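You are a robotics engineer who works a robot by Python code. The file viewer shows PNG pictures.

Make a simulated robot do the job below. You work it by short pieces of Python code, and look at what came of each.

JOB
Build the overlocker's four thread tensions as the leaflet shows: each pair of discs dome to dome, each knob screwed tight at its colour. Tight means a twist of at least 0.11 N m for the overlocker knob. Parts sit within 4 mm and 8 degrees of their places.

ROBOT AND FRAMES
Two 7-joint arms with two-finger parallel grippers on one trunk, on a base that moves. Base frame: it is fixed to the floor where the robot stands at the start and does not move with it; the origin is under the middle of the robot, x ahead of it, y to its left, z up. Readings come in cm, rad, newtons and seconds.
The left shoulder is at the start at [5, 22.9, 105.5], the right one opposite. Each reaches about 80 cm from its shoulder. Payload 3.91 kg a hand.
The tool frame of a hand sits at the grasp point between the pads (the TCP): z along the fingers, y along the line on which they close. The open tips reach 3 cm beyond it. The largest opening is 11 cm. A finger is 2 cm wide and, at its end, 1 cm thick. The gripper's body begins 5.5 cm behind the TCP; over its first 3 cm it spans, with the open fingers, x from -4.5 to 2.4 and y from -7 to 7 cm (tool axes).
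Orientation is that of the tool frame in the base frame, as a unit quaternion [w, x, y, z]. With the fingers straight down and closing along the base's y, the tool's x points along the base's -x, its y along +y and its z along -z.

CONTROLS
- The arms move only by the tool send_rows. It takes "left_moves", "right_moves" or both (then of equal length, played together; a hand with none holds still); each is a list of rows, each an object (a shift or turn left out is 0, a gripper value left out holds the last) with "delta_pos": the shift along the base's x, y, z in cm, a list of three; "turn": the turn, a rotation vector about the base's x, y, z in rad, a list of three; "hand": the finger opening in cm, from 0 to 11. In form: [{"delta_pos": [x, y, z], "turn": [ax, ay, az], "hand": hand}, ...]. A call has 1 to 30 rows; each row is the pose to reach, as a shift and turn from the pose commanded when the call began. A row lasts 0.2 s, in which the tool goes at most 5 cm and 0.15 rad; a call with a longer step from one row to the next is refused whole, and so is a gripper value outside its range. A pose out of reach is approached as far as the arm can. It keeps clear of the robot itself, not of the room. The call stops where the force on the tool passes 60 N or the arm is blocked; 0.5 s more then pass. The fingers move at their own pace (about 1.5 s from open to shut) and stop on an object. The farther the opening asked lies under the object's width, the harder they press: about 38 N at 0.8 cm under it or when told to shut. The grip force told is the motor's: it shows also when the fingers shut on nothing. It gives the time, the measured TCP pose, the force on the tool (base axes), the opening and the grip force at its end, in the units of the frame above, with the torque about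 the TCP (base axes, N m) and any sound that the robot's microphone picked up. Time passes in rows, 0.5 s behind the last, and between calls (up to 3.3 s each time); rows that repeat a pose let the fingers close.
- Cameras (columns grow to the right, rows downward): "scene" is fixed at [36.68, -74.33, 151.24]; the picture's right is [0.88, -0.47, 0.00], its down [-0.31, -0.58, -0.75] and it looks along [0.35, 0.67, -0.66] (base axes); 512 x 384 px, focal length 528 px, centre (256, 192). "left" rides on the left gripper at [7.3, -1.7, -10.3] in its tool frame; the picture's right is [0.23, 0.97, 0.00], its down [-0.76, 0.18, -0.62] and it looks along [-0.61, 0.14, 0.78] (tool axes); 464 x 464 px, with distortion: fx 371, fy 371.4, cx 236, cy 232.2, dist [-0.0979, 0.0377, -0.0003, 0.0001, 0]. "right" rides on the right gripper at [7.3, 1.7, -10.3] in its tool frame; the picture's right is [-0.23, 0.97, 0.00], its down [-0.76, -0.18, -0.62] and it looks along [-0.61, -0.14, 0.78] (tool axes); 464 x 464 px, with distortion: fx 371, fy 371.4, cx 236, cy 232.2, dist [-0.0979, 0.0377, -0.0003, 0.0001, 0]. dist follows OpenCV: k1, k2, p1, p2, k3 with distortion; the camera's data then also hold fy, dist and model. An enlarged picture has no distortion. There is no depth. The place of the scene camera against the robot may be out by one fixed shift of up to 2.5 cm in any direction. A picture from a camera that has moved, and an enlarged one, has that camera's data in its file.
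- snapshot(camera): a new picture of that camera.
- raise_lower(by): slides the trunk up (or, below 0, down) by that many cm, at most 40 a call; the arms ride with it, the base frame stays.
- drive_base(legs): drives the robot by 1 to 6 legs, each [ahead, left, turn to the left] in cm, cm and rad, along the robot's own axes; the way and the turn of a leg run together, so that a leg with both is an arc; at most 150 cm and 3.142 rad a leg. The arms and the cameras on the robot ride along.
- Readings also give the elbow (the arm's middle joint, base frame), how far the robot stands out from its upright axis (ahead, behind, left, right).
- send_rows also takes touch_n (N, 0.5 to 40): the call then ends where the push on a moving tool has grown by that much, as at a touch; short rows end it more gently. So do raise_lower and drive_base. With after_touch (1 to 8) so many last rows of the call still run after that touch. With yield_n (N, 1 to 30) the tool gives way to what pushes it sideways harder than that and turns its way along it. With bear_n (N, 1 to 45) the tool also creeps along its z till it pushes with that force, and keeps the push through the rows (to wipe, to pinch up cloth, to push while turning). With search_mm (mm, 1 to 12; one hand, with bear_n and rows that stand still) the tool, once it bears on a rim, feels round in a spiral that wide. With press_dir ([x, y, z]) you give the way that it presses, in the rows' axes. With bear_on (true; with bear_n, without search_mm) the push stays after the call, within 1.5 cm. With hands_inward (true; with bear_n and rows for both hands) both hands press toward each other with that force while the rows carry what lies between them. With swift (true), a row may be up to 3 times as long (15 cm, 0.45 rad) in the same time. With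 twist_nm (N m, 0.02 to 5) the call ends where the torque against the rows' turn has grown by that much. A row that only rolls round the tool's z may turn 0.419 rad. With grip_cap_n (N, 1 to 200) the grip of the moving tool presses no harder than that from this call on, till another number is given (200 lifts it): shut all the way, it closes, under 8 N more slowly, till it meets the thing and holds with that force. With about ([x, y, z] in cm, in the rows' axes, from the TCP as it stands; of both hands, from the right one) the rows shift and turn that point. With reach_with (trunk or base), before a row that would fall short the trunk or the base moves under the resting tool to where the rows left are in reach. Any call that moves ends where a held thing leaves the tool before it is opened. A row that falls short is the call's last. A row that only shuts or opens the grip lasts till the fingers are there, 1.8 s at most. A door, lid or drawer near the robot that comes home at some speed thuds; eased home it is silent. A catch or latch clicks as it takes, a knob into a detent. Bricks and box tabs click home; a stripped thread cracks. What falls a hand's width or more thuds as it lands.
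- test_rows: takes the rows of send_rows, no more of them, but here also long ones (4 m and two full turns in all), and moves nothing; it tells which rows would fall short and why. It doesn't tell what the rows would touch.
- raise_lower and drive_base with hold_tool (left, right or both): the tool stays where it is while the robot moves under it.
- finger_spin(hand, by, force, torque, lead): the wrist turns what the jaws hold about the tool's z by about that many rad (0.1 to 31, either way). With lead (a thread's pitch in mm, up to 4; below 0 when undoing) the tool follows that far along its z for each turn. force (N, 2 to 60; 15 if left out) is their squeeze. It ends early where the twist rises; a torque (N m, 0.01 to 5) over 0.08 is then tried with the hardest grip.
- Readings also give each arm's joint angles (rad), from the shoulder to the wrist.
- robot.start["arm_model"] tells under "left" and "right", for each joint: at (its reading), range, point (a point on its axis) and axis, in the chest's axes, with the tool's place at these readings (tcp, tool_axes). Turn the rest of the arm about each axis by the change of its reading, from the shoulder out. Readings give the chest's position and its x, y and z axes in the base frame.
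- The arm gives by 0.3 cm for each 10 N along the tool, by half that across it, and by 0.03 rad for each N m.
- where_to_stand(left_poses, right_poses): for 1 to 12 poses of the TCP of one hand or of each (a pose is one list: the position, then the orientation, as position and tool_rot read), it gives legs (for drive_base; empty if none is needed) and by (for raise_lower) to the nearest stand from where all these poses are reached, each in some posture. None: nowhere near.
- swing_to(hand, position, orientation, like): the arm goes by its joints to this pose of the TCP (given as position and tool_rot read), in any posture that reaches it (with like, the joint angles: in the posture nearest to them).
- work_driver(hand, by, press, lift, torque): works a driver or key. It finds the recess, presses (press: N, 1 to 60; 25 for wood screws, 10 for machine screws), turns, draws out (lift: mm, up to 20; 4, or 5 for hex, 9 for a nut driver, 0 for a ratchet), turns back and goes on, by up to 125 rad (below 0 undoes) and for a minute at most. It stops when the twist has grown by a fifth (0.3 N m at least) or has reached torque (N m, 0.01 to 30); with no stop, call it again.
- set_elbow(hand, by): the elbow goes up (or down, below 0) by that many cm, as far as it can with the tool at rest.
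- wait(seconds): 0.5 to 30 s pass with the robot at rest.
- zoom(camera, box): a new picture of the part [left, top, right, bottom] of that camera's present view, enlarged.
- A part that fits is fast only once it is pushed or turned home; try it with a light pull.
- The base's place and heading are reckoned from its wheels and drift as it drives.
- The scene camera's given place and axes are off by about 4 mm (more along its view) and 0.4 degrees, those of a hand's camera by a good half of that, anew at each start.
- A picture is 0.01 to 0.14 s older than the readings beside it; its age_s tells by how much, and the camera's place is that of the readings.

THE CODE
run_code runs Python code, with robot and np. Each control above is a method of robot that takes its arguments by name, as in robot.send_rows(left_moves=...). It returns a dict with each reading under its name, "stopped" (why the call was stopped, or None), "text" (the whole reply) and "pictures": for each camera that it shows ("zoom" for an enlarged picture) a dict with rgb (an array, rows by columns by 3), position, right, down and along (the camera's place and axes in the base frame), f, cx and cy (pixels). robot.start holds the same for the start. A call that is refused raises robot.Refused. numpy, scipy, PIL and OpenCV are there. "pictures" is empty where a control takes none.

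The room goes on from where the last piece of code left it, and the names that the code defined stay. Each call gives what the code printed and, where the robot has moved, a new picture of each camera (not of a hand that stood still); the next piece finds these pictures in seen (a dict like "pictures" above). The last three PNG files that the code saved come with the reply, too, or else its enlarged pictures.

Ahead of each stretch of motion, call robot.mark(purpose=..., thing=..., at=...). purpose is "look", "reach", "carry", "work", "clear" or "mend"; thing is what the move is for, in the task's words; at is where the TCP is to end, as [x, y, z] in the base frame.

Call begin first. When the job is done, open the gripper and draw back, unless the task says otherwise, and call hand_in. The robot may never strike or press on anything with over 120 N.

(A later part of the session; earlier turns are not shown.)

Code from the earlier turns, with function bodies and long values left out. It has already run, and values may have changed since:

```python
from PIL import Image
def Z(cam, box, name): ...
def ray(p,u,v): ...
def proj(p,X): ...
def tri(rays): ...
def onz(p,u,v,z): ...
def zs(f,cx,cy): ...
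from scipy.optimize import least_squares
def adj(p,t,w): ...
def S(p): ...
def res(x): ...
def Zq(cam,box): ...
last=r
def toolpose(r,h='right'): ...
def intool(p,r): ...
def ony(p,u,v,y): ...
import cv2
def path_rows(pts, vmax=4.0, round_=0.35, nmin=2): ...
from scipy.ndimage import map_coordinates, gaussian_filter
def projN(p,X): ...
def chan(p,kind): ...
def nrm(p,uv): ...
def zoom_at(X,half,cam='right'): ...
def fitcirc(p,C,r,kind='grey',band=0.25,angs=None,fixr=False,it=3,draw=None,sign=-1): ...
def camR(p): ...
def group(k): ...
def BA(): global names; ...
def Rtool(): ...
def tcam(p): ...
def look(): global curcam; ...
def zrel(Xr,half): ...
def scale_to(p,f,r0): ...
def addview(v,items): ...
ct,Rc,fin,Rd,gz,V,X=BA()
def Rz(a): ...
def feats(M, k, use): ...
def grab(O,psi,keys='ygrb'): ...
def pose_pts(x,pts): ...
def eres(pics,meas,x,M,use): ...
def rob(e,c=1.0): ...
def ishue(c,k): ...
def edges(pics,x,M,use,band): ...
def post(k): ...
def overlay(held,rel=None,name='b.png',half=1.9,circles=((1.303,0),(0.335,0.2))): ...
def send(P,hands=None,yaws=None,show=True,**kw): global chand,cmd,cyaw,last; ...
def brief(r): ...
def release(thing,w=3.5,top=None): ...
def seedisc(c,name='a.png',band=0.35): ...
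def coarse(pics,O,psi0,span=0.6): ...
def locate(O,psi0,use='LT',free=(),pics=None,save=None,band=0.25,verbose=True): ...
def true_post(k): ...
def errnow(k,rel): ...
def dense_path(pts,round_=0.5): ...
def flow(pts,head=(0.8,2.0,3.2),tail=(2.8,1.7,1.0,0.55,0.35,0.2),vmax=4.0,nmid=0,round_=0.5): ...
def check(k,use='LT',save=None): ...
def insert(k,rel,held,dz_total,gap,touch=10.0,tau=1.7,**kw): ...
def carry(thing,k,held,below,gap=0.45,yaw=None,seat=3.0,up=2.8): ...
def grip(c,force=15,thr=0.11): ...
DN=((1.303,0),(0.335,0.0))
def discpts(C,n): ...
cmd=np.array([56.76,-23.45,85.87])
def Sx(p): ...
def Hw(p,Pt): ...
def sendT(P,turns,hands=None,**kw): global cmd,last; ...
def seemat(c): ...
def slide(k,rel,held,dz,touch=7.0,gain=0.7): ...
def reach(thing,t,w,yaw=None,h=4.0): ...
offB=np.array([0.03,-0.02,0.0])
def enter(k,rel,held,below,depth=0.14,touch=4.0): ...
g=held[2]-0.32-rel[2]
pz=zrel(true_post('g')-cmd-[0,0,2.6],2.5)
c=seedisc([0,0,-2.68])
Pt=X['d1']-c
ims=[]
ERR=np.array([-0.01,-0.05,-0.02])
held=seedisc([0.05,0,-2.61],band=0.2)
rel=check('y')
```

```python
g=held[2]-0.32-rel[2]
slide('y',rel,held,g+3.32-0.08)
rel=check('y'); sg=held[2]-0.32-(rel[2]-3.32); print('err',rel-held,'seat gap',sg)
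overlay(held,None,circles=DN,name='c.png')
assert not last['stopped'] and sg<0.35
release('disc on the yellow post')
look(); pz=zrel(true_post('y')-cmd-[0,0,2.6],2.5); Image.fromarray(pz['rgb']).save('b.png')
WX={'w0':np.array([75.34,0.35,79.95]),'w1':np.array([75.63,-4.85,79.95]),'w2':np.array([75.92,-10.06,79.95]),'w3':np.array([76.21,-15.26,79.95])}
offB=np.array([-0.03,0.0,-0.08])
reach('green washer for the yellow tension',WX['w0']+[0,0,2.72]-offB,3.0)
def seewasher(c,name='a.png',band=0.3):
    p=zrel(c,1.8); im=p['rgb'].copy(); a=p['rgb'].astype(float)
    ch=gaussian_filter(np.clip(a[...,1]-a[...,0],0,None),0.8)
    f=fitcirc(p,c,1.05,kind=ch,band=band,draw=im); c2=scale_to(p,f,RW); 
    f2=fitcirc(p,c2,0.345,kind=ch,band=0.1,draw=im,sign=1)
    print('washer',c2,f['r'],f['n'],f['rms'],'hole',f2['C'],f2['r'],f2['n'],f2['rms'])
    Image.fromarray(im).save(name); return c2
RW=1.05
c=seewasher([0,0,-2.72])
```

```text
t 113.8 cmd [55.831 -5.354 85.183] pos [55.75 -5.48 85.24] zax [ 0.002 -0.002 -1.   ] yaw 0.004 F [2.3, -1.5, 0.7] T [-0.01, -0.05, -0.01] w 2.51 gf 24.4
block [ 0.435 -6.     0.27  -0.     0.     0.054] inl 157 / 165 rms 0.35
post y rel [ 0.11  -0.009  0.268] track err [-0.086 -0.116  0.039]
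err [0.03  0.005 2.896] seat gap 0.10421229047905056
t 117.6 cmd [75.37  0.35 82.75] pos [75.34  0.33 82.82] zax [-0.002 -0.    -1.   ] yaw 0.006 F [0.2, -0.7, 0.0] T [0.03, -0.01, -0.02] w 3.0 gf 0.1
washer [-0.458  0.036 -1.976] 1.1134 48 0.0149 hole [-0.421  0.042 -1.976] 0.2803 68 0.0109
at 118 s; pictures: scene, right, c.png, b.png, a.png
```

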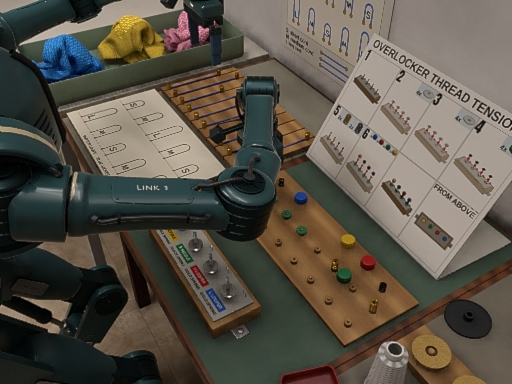

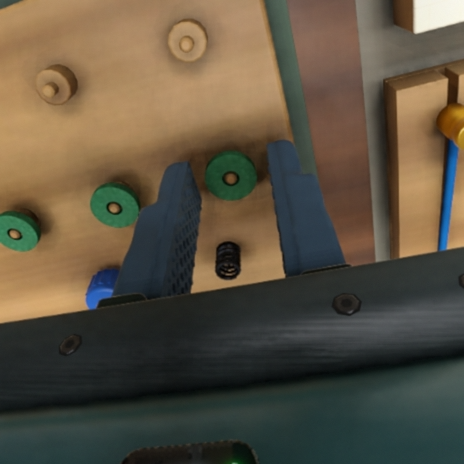

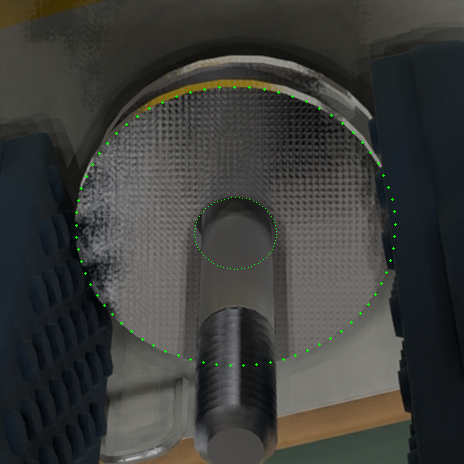

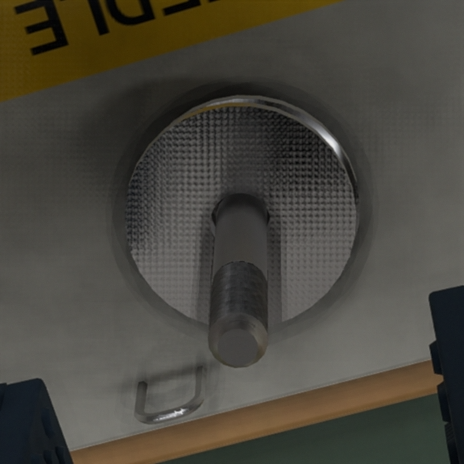

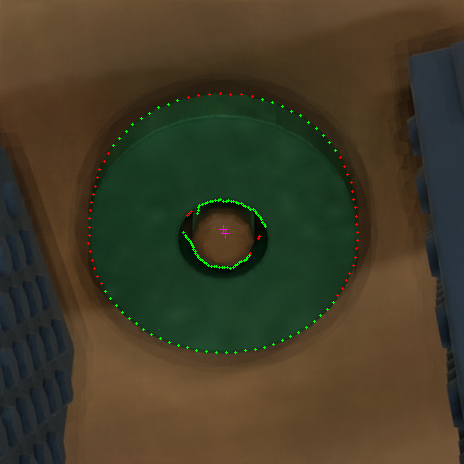

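```python
def fitcyl(p,C,r,h,ch,band=0.3,draw=None,fixh=False,it=3,skip=None,fixr=False,tol=0.025):
    # silhouette of an upright cylinder with its top centre at C; ch falls outward
    C=np.array(C,float); H,W=ch.shape; cam=p['position']
    for k in range(it):
        b=band/(1+1.2*k); rs=np.linspace(r-b,r+b,61); M=[]
        for a in np.linspace(0,2*np.pi,120,endpoint=False):
            e=np.array([np.cos(a),np.sin(a),0]); near=e@(cam-C)-r>0
            if skip is not None and skip(a): continue
            uv=projN(p,C-[0,0,h*near]+rs[:,None]*e)-0.5
            if uv.min()<1 or uv[:,0].max()>W-2 or uv[:,1].max()>H-2: continue
            g=-np.gradient(map_coordinates(ch,[uv[:,1],uv[:,0]],order=1)); i=np.argmax(g)
            if i<2 or i>58 or g[i]<=1e-6: continue
            w=np.clip(g[max(0,i-6):i+7]-0.5*g[i],0,None); ri=(w*rs[max(0,i-6):i+7]).sum()/w.sum()
            M.append(np.r_[C-[0,0,h*near]+ri*e-cam,near])
        M=np.array(M)
        def f(x):
            z=C[2]-(h if fixh else x[3])*M[:,3]-cam[2]; q=cam[:2]+M[:,:2]*(z/M[:,2])[:,None]
            return np.linalg.norm(q-x[:2],axis=1)-(r if fixr else x[2])
        s=least_squares(f,np.r_[C[:2],r,h],loss='cauchy',f_scale=0.012); C[:2]=s.x[:2]
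        e_=f(s.x)
        if not fixr: r=s.x[2]
        if not fixh: h=s.x[3]
    good=np.abs(e_)<tol
    if draw is not None:
        for q,gd in zip(projN(p,M[:,:3]+cam),good): cv2.circle(draw,(int(q[0]),int(q[1])),1,(0,255,0) if gd else (255,0,0),-1)
        q=proj(p,C); cv2.drawMarker(draw,(int(q[0]),int(q[1])),(255,0,255),cv2.MARKER_CROSS,8,1)
    return dict(C=C,r=round(float(r),4),h=round(float(h),3),n=int(good.sum()),rms=round(float(np.sqrt(np.mean(e_[good]**2))),4))
def gch(p):
    a=p['rgb'].astype(float); return gaussian_filter(np.clip((a[...,1]-np.maximum(a[...,0],a[...,2]))/(a[...,1]+10),-0.15,0.3),0.8)
ims=[]
for k in ('w0','w1','w2'):
    cw=WX[k]-WX['w0']+[0,0,-2.8]; p=zrel(cw,1.7); im=p['rgb'].copy()
    f=fitcyl(p,cw,1.05,0.37,gch(p),draw=im); print(k,f); ims.append(im)
Image.fromarray(np.hstack(ims)).save('a.png')
```

```text
w0 {'C': array([ 0.087, -0.101, -2.8  ]), 'r': 1.0541, 'h': 0.409, 'n': 120, 'rms': 0.0026}
w1 {'C': array([ 0.379, -5.348, -2.8  ]), 'r': 1.0563, 'h': 0.4, 'n': 120, 'rms': 0.0023}
w2 {'C': array([  0.674, -10.607,  -2.8  ]), 'r': 1.0502, 'h': 0.413, 'n': 89, 'rms': 0.0031}
at 118 s; pictures: a.png
```

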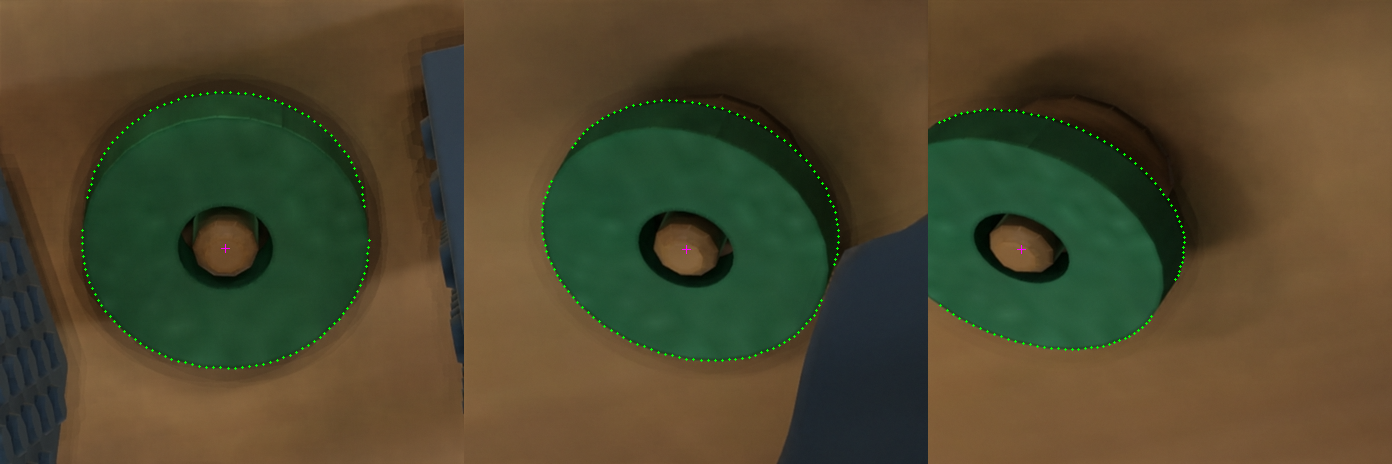

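```python
RW=1.045
def seewasher(c,name='a.png',band=0.3):
    p=zrel(c,1.7); im=p['rgb'].copy()
    f=fitcyl(p,c,1.05,0.4,gch(p),band=band,draw=im,fixh=True); c2=scale_to(p,f,RW)
    print('washer',c2,f['r'],f['n'],f['rms'])
    Image.fromarray(im).save(name); return c2
WS=((1.045,0),(0.345,0))
c=seewasher([0,-0.08,-2.7])
grip(c,force=20)
held=seewasher([0,0,-2.68],band=0.2)
carry('green washer onto the yellow post','y',held,0.4,gap=0.45,seat=3.0)
rel=check('y'); print('err',rel-held,'gap',held[2]-0.4-rel[2])
overlay(held,rel,circles=WS,name='c.png')
```

```text
washer [ 0.017 -0.083 -2.676] 1.0469 120 0.0027
t 118.7 cmd [75.37  0.35 82.75] pos [75.35  0.31 82.81] zax [-0.002 -0.    -1.   ] yaw 0.006 F [-0.4, -0.1, -0.6] T [0.02, 0.01, 0.01] w 2.02 gf 18.1
washer [-0.003 -0.012 -2.663] 1.0464 100 0.0058
t 121.8 cmd [55.908 -5.407 89.023] pos [56.01 -5.43 88.91] zax [-0.002 -0.002 -1.   ] yaw 0.006 F [0.4, 0.2, 0.3] T [0.02, 0.01, 0.02] w 2.02 gf 18.7
block [ 0.271 -6.047 -3.455 -0.001  0.     0.054] inl 182 / 194 rms 0.45
post y rel [-0.055 -0.056 -3.461] track err [ 0.002 -0.016 -0.072]
err [-0.052 -0.044 -0.798] gap 0.3983204951965935
at 122 s; pictures: scene, right, a.png, c.png
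```

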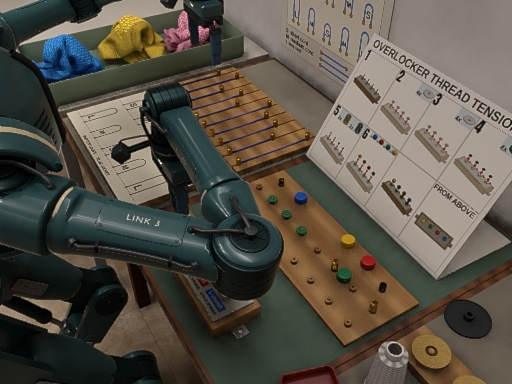

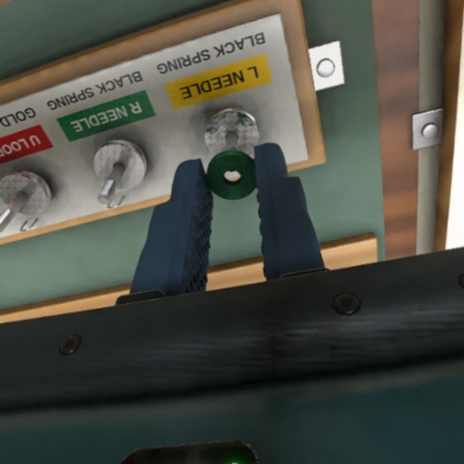

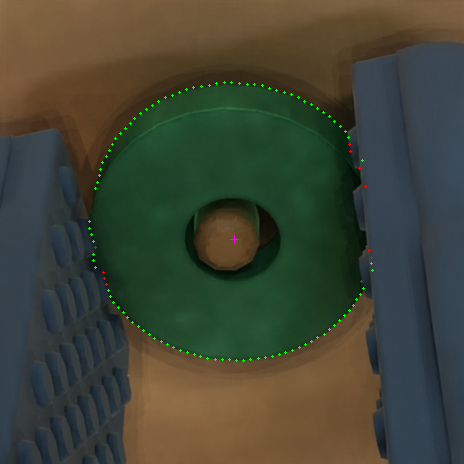

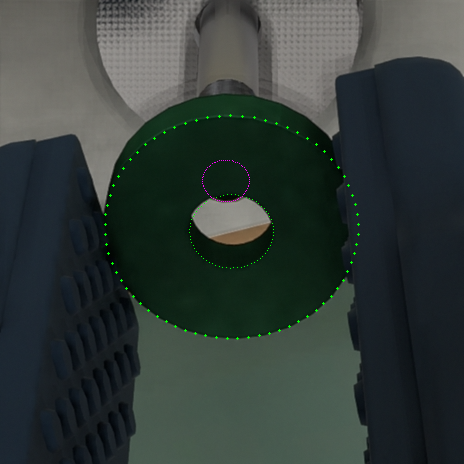

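```python
enter('y',rel,held,0.4,depth=0.18)
rel=check('y'); print('err',rel-held,'gap',held[2]-0.4-rel[2])
overlay(held,rel,circles=WS,half=1.4)
```

```text
t 122.8 cmd [55.862 -5.434 88.444] pos [55.94 -5.4  88.35] zax [-0.002 -0.    -1.   ] yaw 0.006 F [-0.4, -0.2, -0.4] T [-0.01, 0.04, 0.03] w 2.02 gf 18.7
block [ 0.288 -5.995 -2.886 -0.     0.001  0.053] inl 184 / 189 rms 0.39
post y rel [-0.032 -0.003 -2.887] track err [ 0.026 -0.042 -0.068]
err [-0.029  0.009 -0.224] gap -0.17600652275541062
at 123 s; pictures: scene, right, b.png
```

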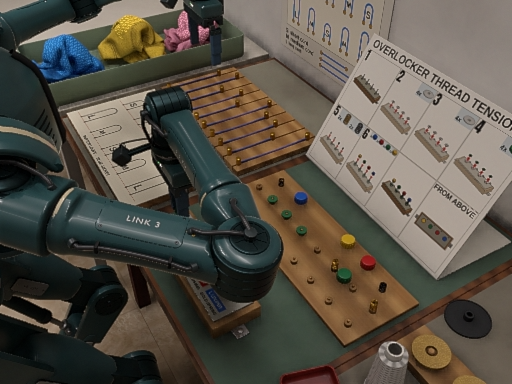

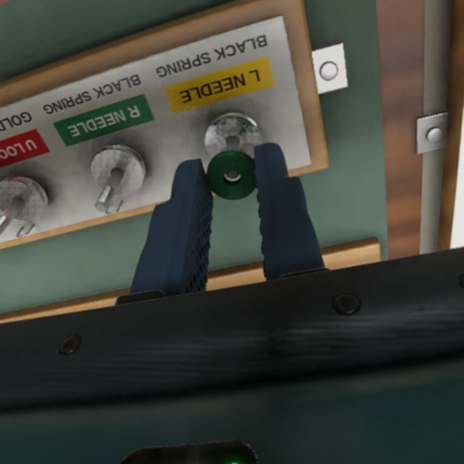

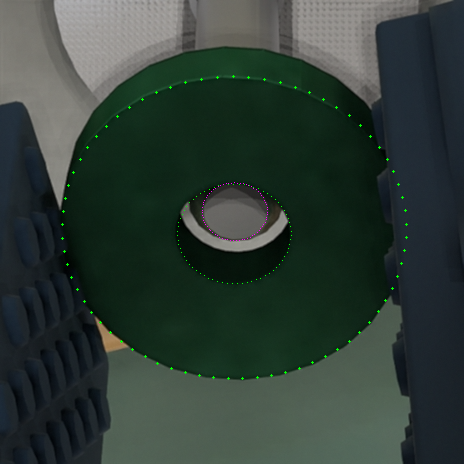

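```python
def washer_down(k):
    global rel
    slide(k,rel,held,-rel[2]-0.22,touch=5)
    rel=check(k); sg=held[2]-0.4-(rel[2]-3.0); print('err',rel-held,'seat gap',sg)
    overlay(held,None,circles=WS,name='c.png')
    return sg
sg=washer_down('y')
assert sg<0.4
release('washer on the yellow post',w=3.0)
look(); pz=zrel(true_post('y')-cmd-[0,0,2.2],2.5); Image.fromarray(pz['rgb']).save('b.png')
offB=np.array([-0.03,0.02,-0.1])
reach('green washer for the green tension',WX['w1']+[0,0,2.74]-offB,3.0)
c=seewasher([0,0,-2.72])
```

```text
t 124.9 cmd [55.841 -5.428 85.778] pos [55.97 -5.45 85.84] zax [ 0.  0. -1.] yaw 0.006 F [1.9, 1.5, -0.1] T [0.04, -0.07, 0.05] w 2.02 gf 18.9
block [ 0.355 -5.945 -0.361 -0.001  0.     0.054] inl 195 / 205 rms 0.47
post y rel [ 0.033  0.046 -0.364] track err [-0.019 -0.097  0.076]
err [0.036 0.058 2.299] seat gap 0.30135364200806825
t 128.4 cmd [75.66 -4.87 82.79] pos [75.57 -5.   82.79] zax [-0.002 -0.    -1.   ] yaw 0.006 F [-0.1, -0.3, 0.3] T [0.04, 0.03, -0.03] w 3.04 gf 0.0
washer [-0.012  0.068 -2.733] 1.044 120 0.0026
at 128 s; pictures: scene, right, c.png, b.png, a.png
```

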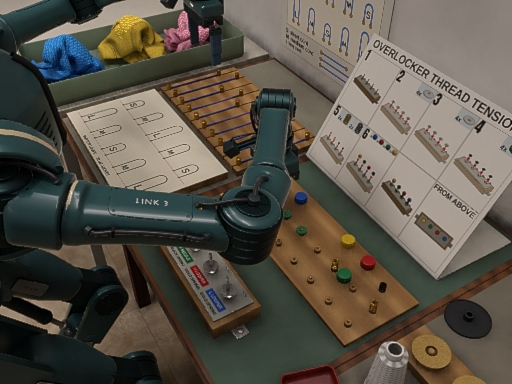

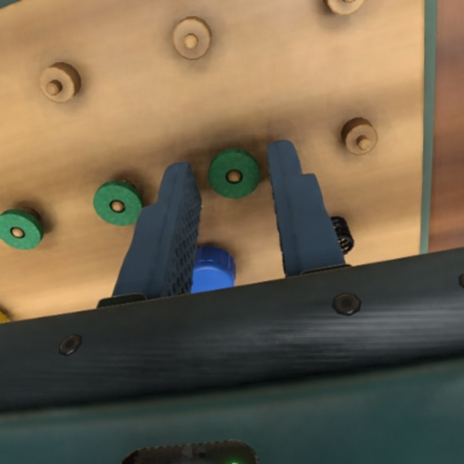

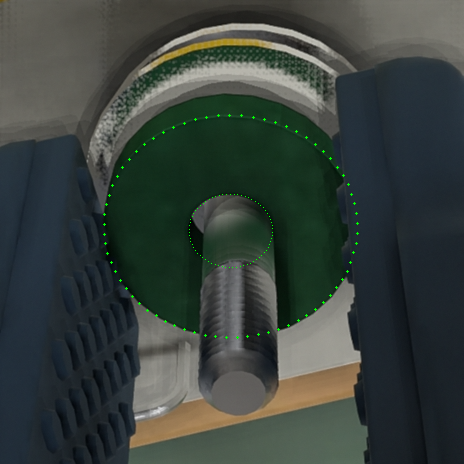

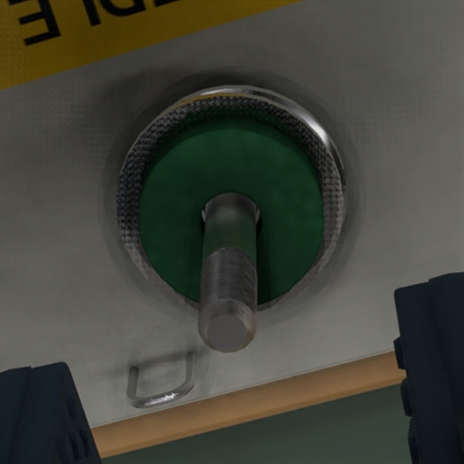

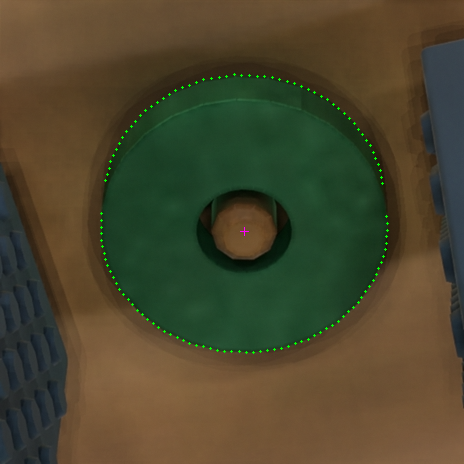

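```python
def thread(k,rel,held,below,dz,touch=4.5):
    # line up, go slowly over the tip, then down the shaft by dz in all
    g=held[2]-below-rel[2]; e0=errnow(k,rel)
    d=np.r_[(rel-held)[:2]+0.5*(e0-ERR)[:2],0]
    zs_=[max(0.02,g-0.22),max(0.04,g-0.06),g+0.1,g+0.26,g+0.45,g+0.75]; z=zs_[-1]
    zs_=[a for a in zs_ if a<dz-0.05]
    while z<dz-0.35: z=min(z+0.5,dz-0.2); zs_.append(z)
    zs_.append(dz)
    return send([cmd+d-[0,0,z] for z in zs_],touch_n=touch)
def do_washer(k,name,c):
    global held,rel
    grip(c,force=20)
    held=seewasher([c[0],0,c[2]],band=0.2)
    carry('green washer onto the %s post'%name,k,held,0.4,gap=0.45,seat=3.0)
    rel=check(k); print('err',rel-held,'gap',held[2]-0.4-rel[2])
    overlay(held,rel,circles=WS,name='b.png')
    thread(k,rel,held,0.4,-rel[2]-0.17)
    rel=check(k); sg=held[2]-0.4-(rel[2]-3.0); print('err',rel-held,'seat gap',sg)
    overlay(held,None,circles=WS,name='c.png')
do_washer('g','green',c)
```

```text
t 129.5 cmd [75.66 -4.87 82.79] pos [75.56 -4.99 82.79] zax [-0.002 -0.    -1.   ] yaw 0.006 F [0.4, 0.2, -0.4] T [-0.02, 0.0, -0.01] w 1.99 gf 18.5
washer [ 0.01  -0.008 -2.743] 1.0442 101 0.0052
t 132.6 cmd [ 56.225 -11.402  89.103] pos [ 56.23 -11.61  88.98] zax [-0.002 -0.    -1.   ] yaw 0.006 F [0.8, -0.7, 0.4] T [0.01, 0.0, -0.02] w 1.99 gf 18.3
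block [ 0.026  0.135 -3.553 -0.    -0.001  0.054] inl 378 / 394 rms 0.45
post g rel [ 0.026  0.135 -3.553] track err [-0.066 -0.204 -0.06 ]
err [ 0.016  0.144 -0.81 ] gap 0.41007575225381565
STOPPED stopped in row 5 (right hand): the force on the tool changed by as much as was asked; the 
t 134.2 cmd [ 56.214 -11.335  88.51 ] pos [ 56.35 -11.37  88.51] zax [-0.002 -0.    -1.   ] yaw 0.006 F [-0.3, 0.0, 1.3] T [-0.01, -0.01, 0.03] w 1.99 gf 18.7
block [-0.1   -0.082 -3.067 -0.001  0.001  0.054] inl 340 / 358 rms 0.47
post g rel [-0.1   -0.082 -3.067] track err [ 0.071 -0.053  0.047]
err [-0.109 -0.074 -0.325] seat gap 2.924600515043244
at 134 s; pictures: scene, right, a.png, b.png, c.png
```

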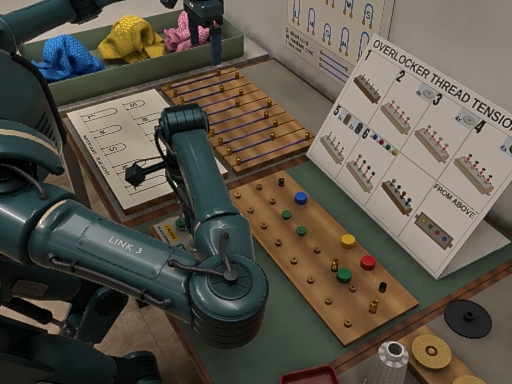

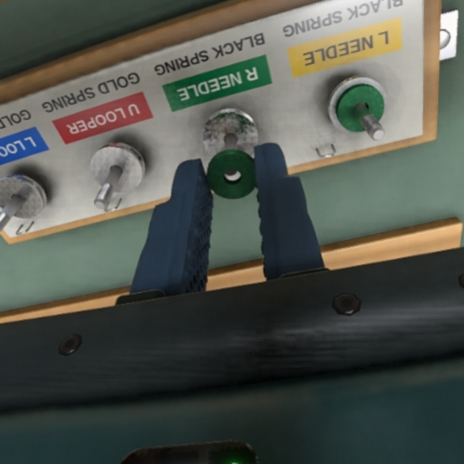

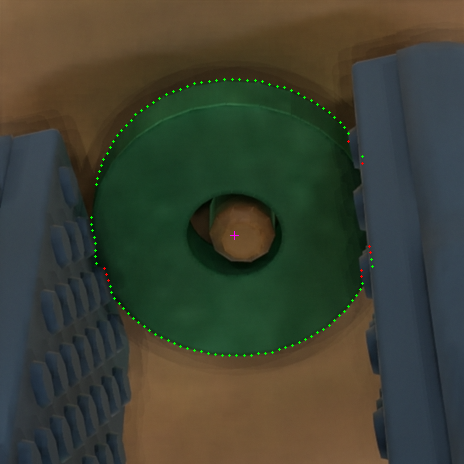

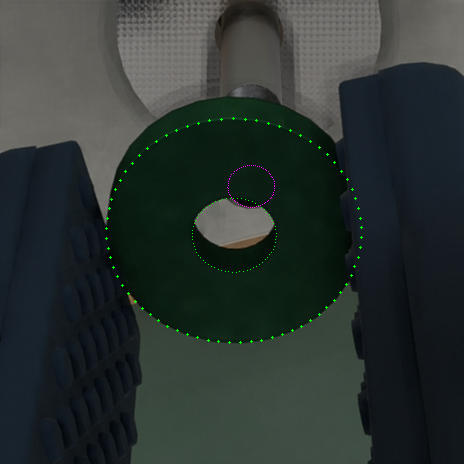

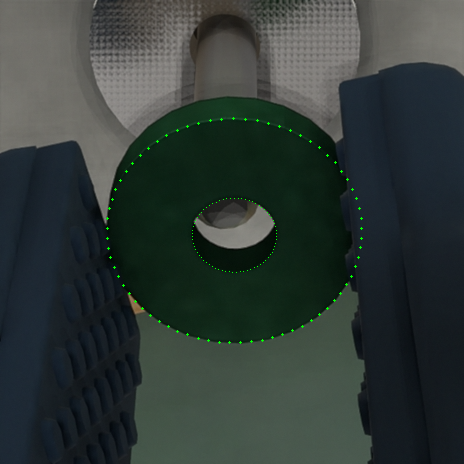

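```python
EK={'g':np.array([0.07,-0.04,0]),'y':np.array([-0.03,-0.08,0]),'r':np.array([0.01,-0.08,0]),'b':np.array([-0.02,-0.09,0])}
def aim(k,rel,held,w=0.75):
    return np.r_[(rel-held)[:2]+w*(errnow(k,rel)-EK[k])[:2],0]
def enter(k,rel,held,below,depth=0.16,touch=4.0):
    g=held[2]-below-rel[2]; d=aim(k,rel,held)
    return send([cmd+d-[0,0,max(0.02,g-0.22)],cmd+d-[0,0,max(0.04,g-0.08)],cmd+d-[0,0,g+depth]],touch_n=touch)
def thread(k,rel,held,below,dz,touch=5.5):
    g=held[2]-below-rel[2]; d=aim(k,rel,held)
    zs_=[max(0.02,g-0.22),max(0.04,g-0.06),g+0.1,g+0.26,g+0.45,g+0.75]; z=zs_[-1]
    zs_=[a for a in zs_ if a<dz-0.05]
    while z<dz-0.35: z=min(z+0.5,dz-0.2); zs_.append(z)
    zs_.append(dz)
    return send([cmd+d-[0,0,z] for z in zs_],touch_n=touch)
slide('g',rel,held,-rel[2]-0.17,touch=7,gain=0.85)
rel=check('g'); sg=held[2]-0.4-(rel[2]-3.0); print('err',rel-held,'seat gap',sg)
overlay(held,None,circles=WS,name='c.png')
```

```text
t 136.3 cmd [ 56.121 -11.397  85.613] pos [ 56.25 -11.47  85.82] zax [ 0.002 -0.002 -1.   ] yaw 0.008 F [2.4, -1.3, 1.4] T [-0.06, -0.1, 0.0] w 1.99 gf 17.9
block [ 0.087 -0.01  -0.388 -0.001  0.     0.056] inl 330 / 348 rms 0.59
post g rel [ 0.087 -0.01  -0.388] track err [-0.023 -0.063  0.265]
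err [ 0.077 -0.001  2.354] seat gap 0.24575352891049818
at 136 s; pictures: scene, right, c.png
```

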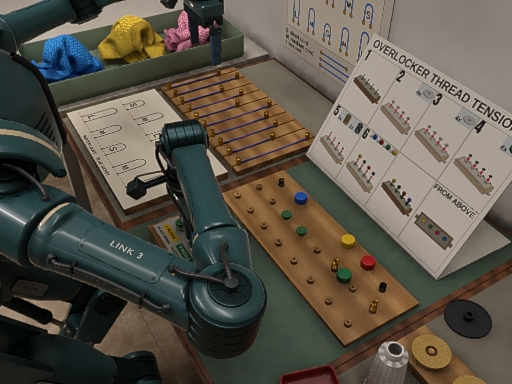

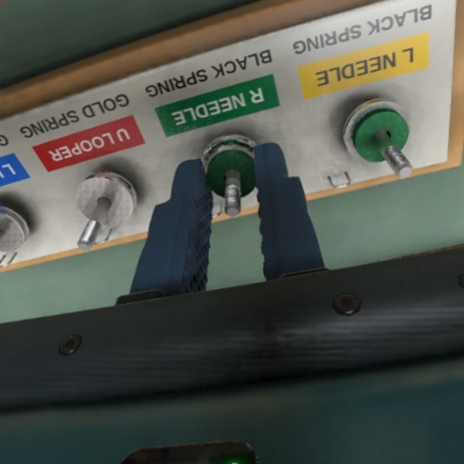

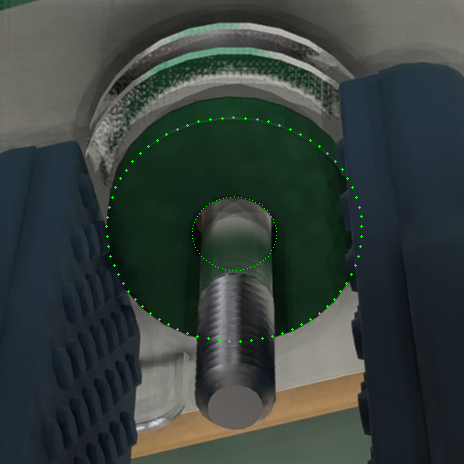

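```python
cmd[2]+=0.17
release('washer on the green post',w=3.0)
look(); pz=zrel(true_post('g')-cmd-[0,0,2.2],2.5); Image.fromarray(pz['rgb']).save('b.png')
offB=np.array([-0.03,0.0,-0.1])
reach('green washer for the red tension',WX['w2']+[0,0,2.74]-offB,3.0)
c=seewasher([0,0,-2.72])
```

```text
t 139.9 cmd [ 75.95 -10.06  82.79] pos [75.98 -9.86 82.68] zax [ 0.002 -0.002 -1.   ] yaw 0.008 F [-0.5, -0.4, -0.7] T [-0.02, -0.01, 0.01] w 3.04 gf 0.1
washer [-0.243 -0.28  -2.663] 1.0496 120 0.0027
at 140 s; pictures: scene, right, b.png, a.png
```

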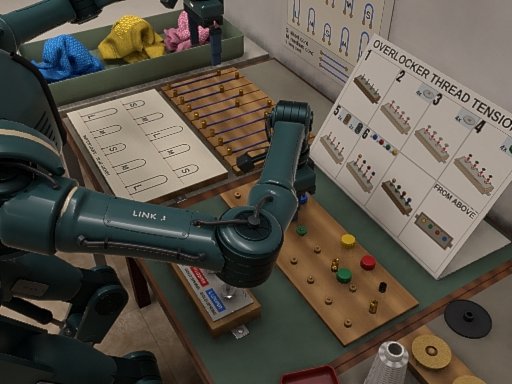

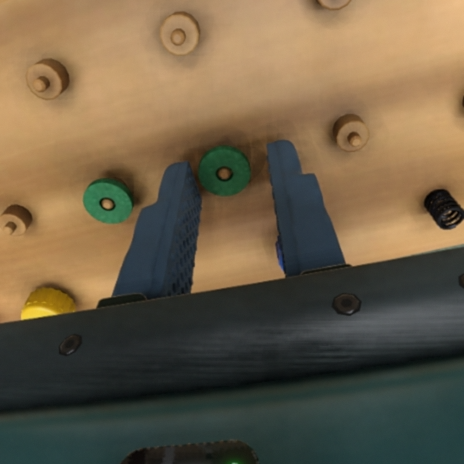

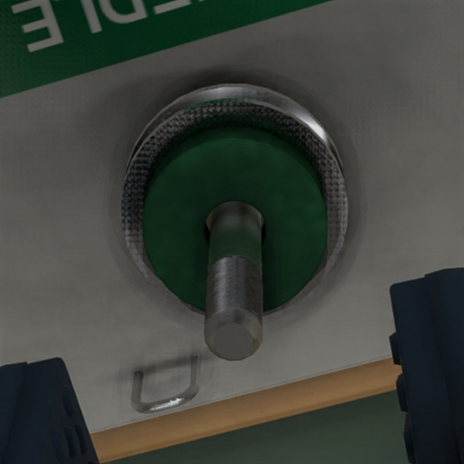

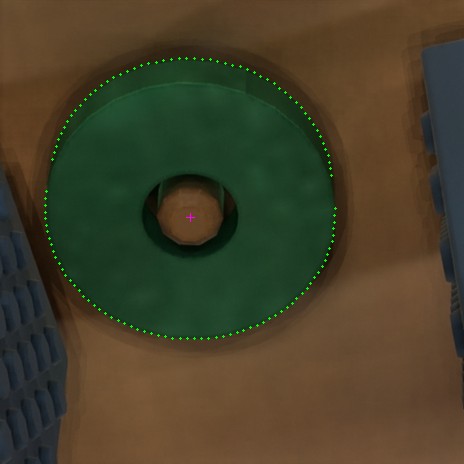

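```python
def grip(c,force=15,thr=0.11):
    if abs(c[1])>thr:
        t=cmd+[0.6*c[0],0.7*c[1],0]; r=send([t,t],hands=[None,0],grip_cap_n=force)
    else: r=send([cmd],hands=[0],grip_cap_n=force)
    look(); return r
def do_washer(k,name,c):
    global held,rel
    grip(c,force=20)
    held=seewasher([0.4*c[0],0,c[2]],band=0.3)
    carry('green washer onto the %s post'%name,k,held,0.4,gap=0.45,seat=3.0)
    rel=check(k); print('err',rel-held,'gap',held[2]-0.4-rel[2])
    overlay(held,rel,circles=WS,name='b.png')
    thread(k,rel,held,0.4,-rel[2]-0.2)
    rel=check(k); sg=held[2]-0.4-(rel[2]-3.0); print('err',rel-held,'seat gap',sg)
    overlay(held,None,circles=WS,name='c.png')
EH=np.array([-0.04,-0.08,-0.03])
do_washer('r','red',c)
```

```text
t 141.2 cmd [ 75.804 -10.256  82.79 ] pos [ 75.78 -10.26  82.61] zax [-0.002  0.002 -1.   ] yaw 0.006 F [-0.4, 0.2, 0.0] T [0.03, 0.02, 0.03] w 2.0 gf 18.5
washer [-0.002 -0.003 -2.615] 1.0489 101 0.0072
t 144.3 cmd [ 56.557 -17.378  88.985] pos [ 56.48 -17.58  88.85] zax [-0.002  0.002 -1.   ] yaw 0.006 F [0.5, -0.8, -0.7] T [-0.03, -0.02, -0.02] w 2.0 gf 19.0
block [-0.253  6.049 -3.377 -0.001 -0.001  0.054] inl 337 / 353 rms 0.58
post r rel [ 0.073  0.057 -3.37 ] track err [-0.115 -0.14  -0.124]
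err [ 0.075  0.06  -0.756] gap 0.35553882661078795
t 146.9 cmd [ 56.538 -17.363  85.814] pos [ 56.53 -17.42  85.67] zax [-0.002  0.002 -1.   ] yaw 0.006 F [-1.0, 0.6, 0.6] T [0.01, 0.01, 0.03] w 2.0 gf 18.9
block [-0.403  6.008 -0.206 -0.001 -0.     0.055] inl 324 / 335 rms 0.32
post r rel [-0.074  0.017 -0.202] track err [ 0.051 -0.115 -0.122]
err [-0.072  0.02   2.412] seat gap 0.18789729971994928
at 147 s; pictures: scene, right, a.png, b.png, c.png
```

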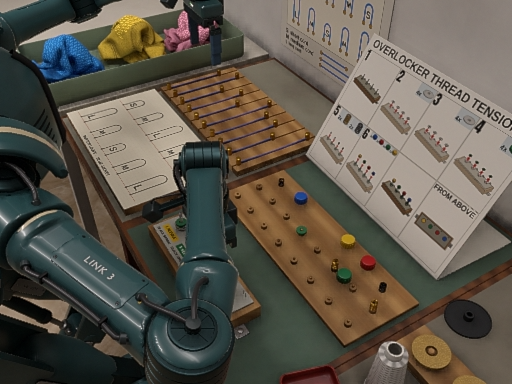

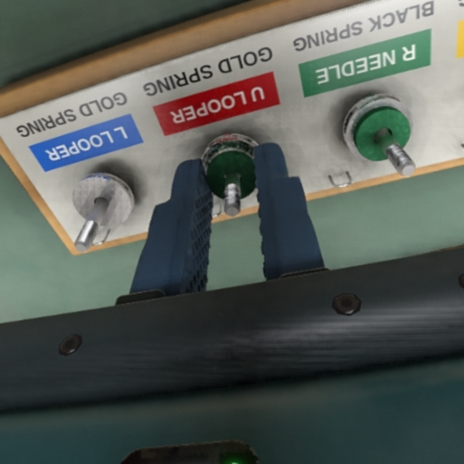

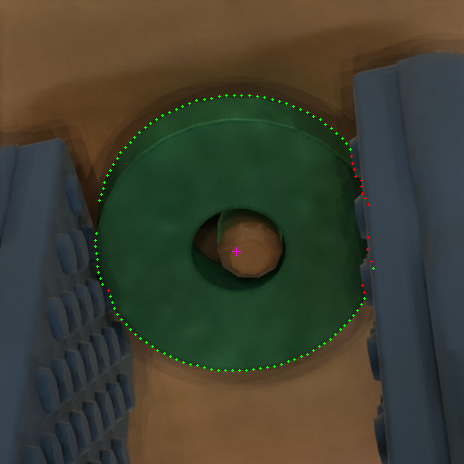

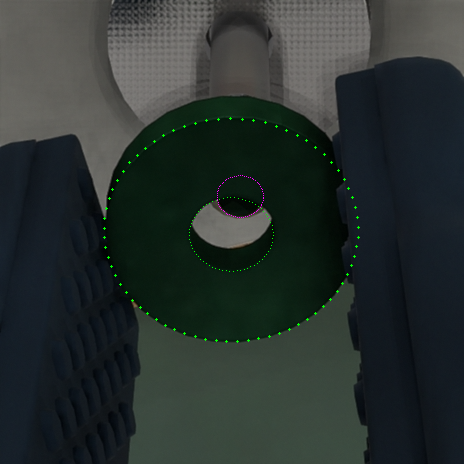

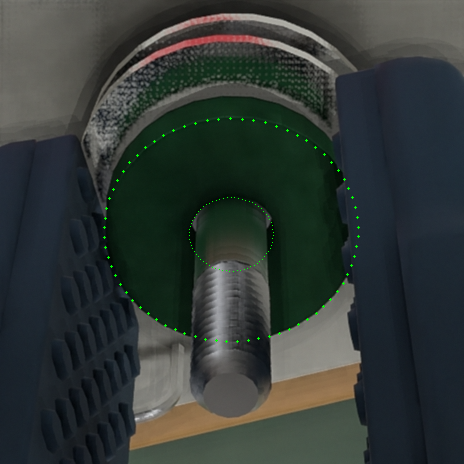

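```python
release('washer on the red post',w=3.0)
look(); pz=zrel(true_post('r')-cmd-[0,0,2.2],2.5); Image.fromarray(pz['rgb']).save('b.png')
offB=np.array([0.03,0.05,-0.13])
reach('green washer for the blue tension',WX['w3']+[0,0,2.74]-offB,3.0)
c=seewasher([0,0,-2.72])
Pt=WX['w3']-c
pk=zrel(np.array([76.7,-27.0,80.0])-Pt,3.5); Image.fromarray(pk['rgb']).save('c.png'); pk_w3=Hw(pk,Pt)
```

```text
t 150.5 cmd [ 76.18 -15.31  82.82] pos [ 76.   -15.22  82.53] zax [-0.004  0.002 -1.   ] yaw 0.006 F [-0.7, 0.0, -1.3] T [0.01, 0.03, 0.01] w 3.04 gf 0.0
washer [ 0.028  0.039 -2.46 ] 1.0662 120 0.0028
at 151 s; pictures: scene, right, b.png, a.png, c.png
```

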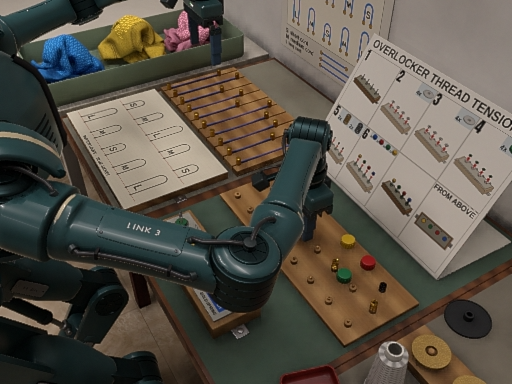

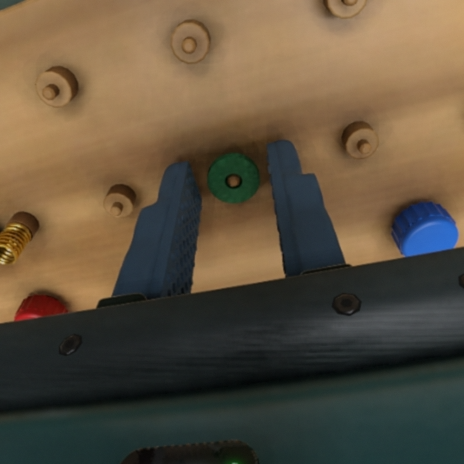

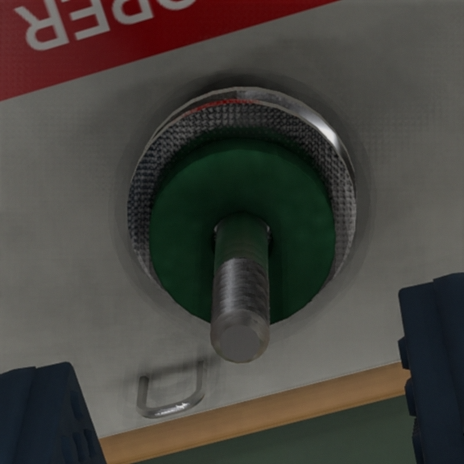

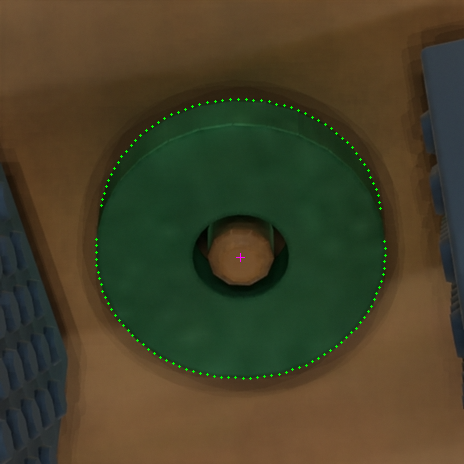

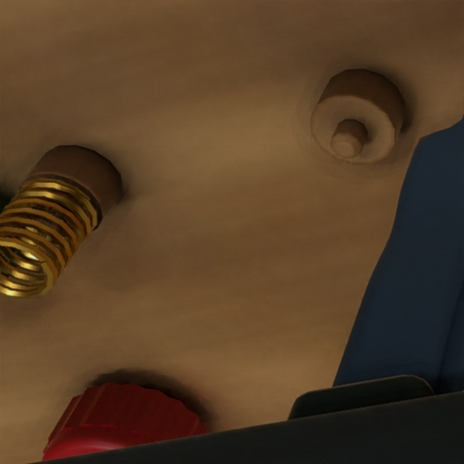

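```python
cmd[2]-=0.12   # my book-keeping of the commanded height had drifted
t=cmd+[0,0,0.24]; r=send([t,t],hands=[None,0],grip_cap_n=20); look()
held=seewasher([0.0,0,-2.7],band=0.3)
k='b'
carry('green washer onto the blue post',k,held,0.4,gap=0.45,seat=3.0)
rel=check(k); print('err',rel-held,'gap',held[2]-0.4-rel[2])
overlay(held,rel,circles=WS,name='b.png')
thread(k,rel,held,0.4,-rel[2]-0.2)
rel=check(k); sg=held[2]-0.4-(rel[2]-3.0); print('err',rel-held,'seat gap',sg)
overlay(held,None,circles=WS,name='c.png')
```

```text
t 151.8 cmd [ 76.18 -15.31  82.94] pos [ 76.09 -15.39  82.89] zax [-0.004  0.002 -1.   ] yaw 0.006 F [0.8, 0.4, 0.3] T [-0.04, 0.0, -0.02] w 1.98 gf 19.4
washer [ 0.038 -0.002 -2.749] 1.0411 99 0.0049
t 154.9 cmd [ 56.847 -23.37   89.119] pos [ 56.68 -23.49  89.23] zax [-0.004  0.002 -1.   ] yaw 0.006 F [-0.1, 0.3, 0.2] T [-0.01, 0.03, -0.02] w 1.99 gf 19.3
block [-0.59  12.031 -3.684  0.    -0.001  0.055] inl 241 / 257 rms 0.52
post b rel [ 0.067  0.049 -3.683] track err [-0.07  -0.13   0.054]
err [ 0.03   0.05  -0.934] gap 0.5343157152884603
t 157.5 cmd [ 56.839 -23.35   85.636] pos [ 56.88 -23.42  85.81] zax [-0.004 -0.    -1.   ] yaw 0.006 F [-0.9, -1.7, 2.4] T [-0.11, 0.01, -0.01] w 1.99 gf 18.7
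block [-0.686 11.913 -0.136  0.001  0.     0.055] inl 208 / 226 rms 0.49
post b rel [-0.021 -0.069 -0.147] track err [ 0.026 -0.033  0.001]
err [-0.059 -0.067  2.602] seat gap -0.0021603911479122218
at 158 s; pictures: scene, right, a.png, b.png, c.png
```

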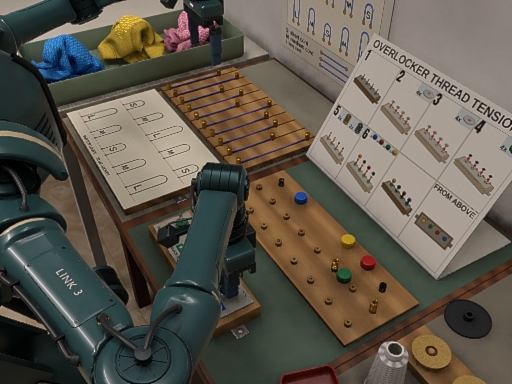

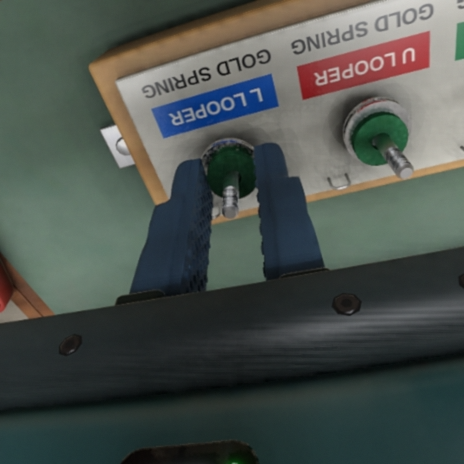

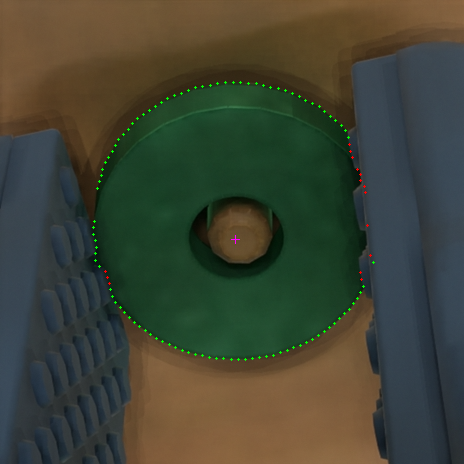

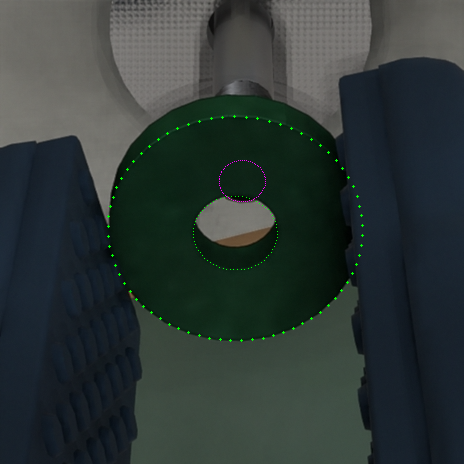

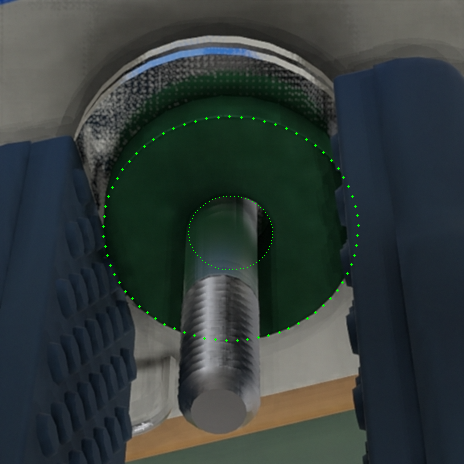

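```python
sA2=Z('scene',[322,228,382,288],'a.png')
sB2=Z('scene',[345,270,400,325],'b.png')
sC2=Z('scene',[268,168,316,212],'c.png')
```

```text
a.png (384, 512, 3) {'position': array([ 36.68, -74.33, 151.24]), 'right': array([ 0.884, -0.467,  0.   ]), 'down': array([-0.307, -0.581, -0.754]), 'along': array([ 0.352,  0.667, -0.657]), 'f': 3376.1, 'cx': -358.4, 'cy': -230.4, 'age_s': 0.081, 'rgb': None}
b.png (384, 512, 3) {'position': array([ 36.68, -74.33, 151.24]), 'right': array([ 0.884, -0.467,  0.   ]), 'down': array([-0.307, -0.581, -0.754]), 'along': array([ 0.352,  0.667, -0.657]), 'f': 3683.0, 'cx': -557.4, 'cy': -544.6, 'age_s': 0.081, 'rgb': None}
c.png (384, 512, 3) {'position': array([ 36.68, -74.33, 151.24]), 'right': array([ 0.884, -0.467,  0.   ]), 'down': array([-0.307, -0.581, -0.754]), 'along': array([ 0.352,  0.667, -0.657]), 'f': 4603.8, 'cx': -58.2, 'cy': 209.5, 'age_s': 0.081, 'rgb': None}
at 158 s; pictures: a.png, b.png, c.png
```

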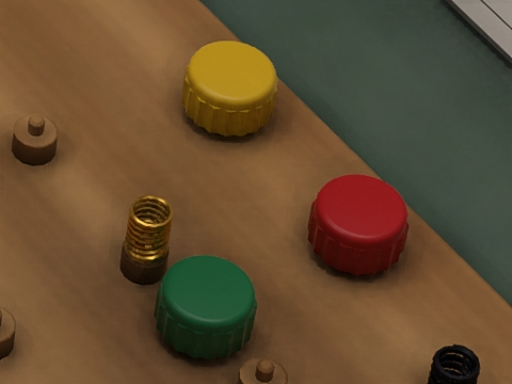

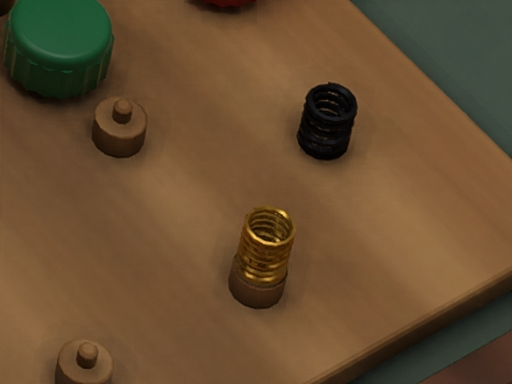

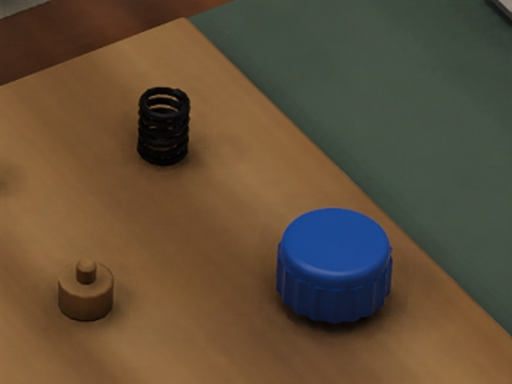

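```python
stp=np.array([0.289,-5.196,0])
grid=lambda i: WX['w0']+i*stp
def tied(p,uv,Xk):
    q=Sx(p); o=onz(q,*uv,Xk[2]); q['position']=q['position']+(Xk-o); print('tie',Xk-o); return q
def height(q,uv,xy):
    o,d=ray(q,*uv); s_=(np.array(xy)-o[:2])@d[:2]/(d[:2]@d[:2]); X_=o+s_*d; return X_[2],np.linalg.norm(X_[:2]-xy)
ZP=79.55
qA=tied(sA2,(36,130.5),np.r_[grid(4)[:2],ZP]); qB=tied(sB2,(120.5,117.5),np.r_[grid(6)[:2],ZP]); qC=tied(sC2,(86,279),np.r_[grid(1)[:2],ZP])
print('pedestal foot',height(qC,(86.5,302),grid(1)[:2]), height(qB,(118,137),grid(6)[:2]))
print('sg0 top',height(qA,(150.5,211),grid(5)[:2]),'sg1 top',height(qB,(269,226),grid(7)[:2]))
ZB=78.75
b0=onz(qC,162,149,ZB+0.05); print('sb0',b0,height(qC,(164,102),b0[:2]))
b1=onz(qB,324,141,ZB+0.05); print('sb1',b1,height(qB,(331,101),b1[:2]))
for nm,q,ub,ut in (('kb',qC,(333,287),(336,243)),('ky',qA,(228,103),(231,72)),('kr',qA,(356,240),(360,207)),('kg',qA,(205,323),(207,288))):
    b=onz(q,*ub,ZB); print(nm,b,height(q,ut,b[:2]))
d=lambda q,X_:(X_-q['position'])@q['along']
print('dia knob',115/qC['f']*d(qC,np.array([80.9,-7.5,80])),'gold',52/qB['f']*d(qB,np.array([77.4,-36,81])),'black',52/qC['f']*d(qC,np.array([80,-1,80.4])),'ped',55/qC['f']*d(qC,np.array([75.6,-4.9,79.5])))
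```

```text
tie [ 0.034 -0.008  0.   ]
tie [ 0.075 -0.018  0.   ]
tie [0.043 0.033 0.   ]
pedestal foot (np.float64(78.82710949365419), np.float64(0.02667964316814602)) (np.float64(78.80217354288995), np.float64(0.028781602944968003))
sg0 top (np.float64(81.12144602082195), np.float64(0.03517655398458257)) sg1 top (np.float64(81.12350292597978), np.float64(0.008341059384636815))
sb0 [79.984 -0.843 78.8  ] (np.float64(80.28676818532854), np.float64(0.0013211935895611957))
sb1 [ 81.527 -33.309  78.8  ] (np.float64(80.3162628512044), np.float64(0.06770451917220484))
kb [81.086 -7.021 78.75 ] (np.float64(80.13118189248856), np.float64(0.007290560299784578))
ky [ 82.542 -21.531  78.75 ] (np.float64(80.04477118613174), np.float64(0.06043209733554562))
kr [ 82.671 -27.563  78.75 ] (np.float64(80.11453374964051), np.float64(0.07803205141839802))
kg [ 77.173 -28.065  78.75 ] (np.float64(80.19465293887487), np.float64(0.10408627462847804))
dia knob 2.675755629605086 gold 1.2175084880351135 black 1.2523874566606215 ped 1.2821797244079054
at 158 s; pictures: none, as the robot has not moved
```

```python
release('washer on the blue post',w=2.8)
look(); pz=zrel(true_post('b')-cmd-[0,0,2.2],2.5); Image.fromarray(pz['rgb']).save('b.png')
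offB=np.array([0.0,-0.02,-0.06])
SG1=np.r_[grid(7)[:2],81.15]; SG0=np.r_[grid(5)[:2],81.15]
reach('gold spring for the blue looper tension',SG1+[0,0,2.15]-offB,2.4)
ps=zrel([0,0,-2.9],1.7); Image.fromarray(ps['rgb']).save('a.png')
Pt=np.array(last['right_position'])
pk=zrel(np.array([77.0,-29.0,79.8])-Pt,3.0); Image.fromarray(pk['rgb']).save('c.png')
```

```text
t 161.3 cmd [ 77.363 -36.002  83.36 ] pos [ 77.23 -36.02  83.33] zax [-0.004 -0.002 -1.   ] yaw 0.006 F [-0.3, 0.5, 0.7] T [-0.03, 0.0, 0.01] w 2.41 gf 0.0
at 161 s; pictures: scene, right, b.png, a.png, c.png
```

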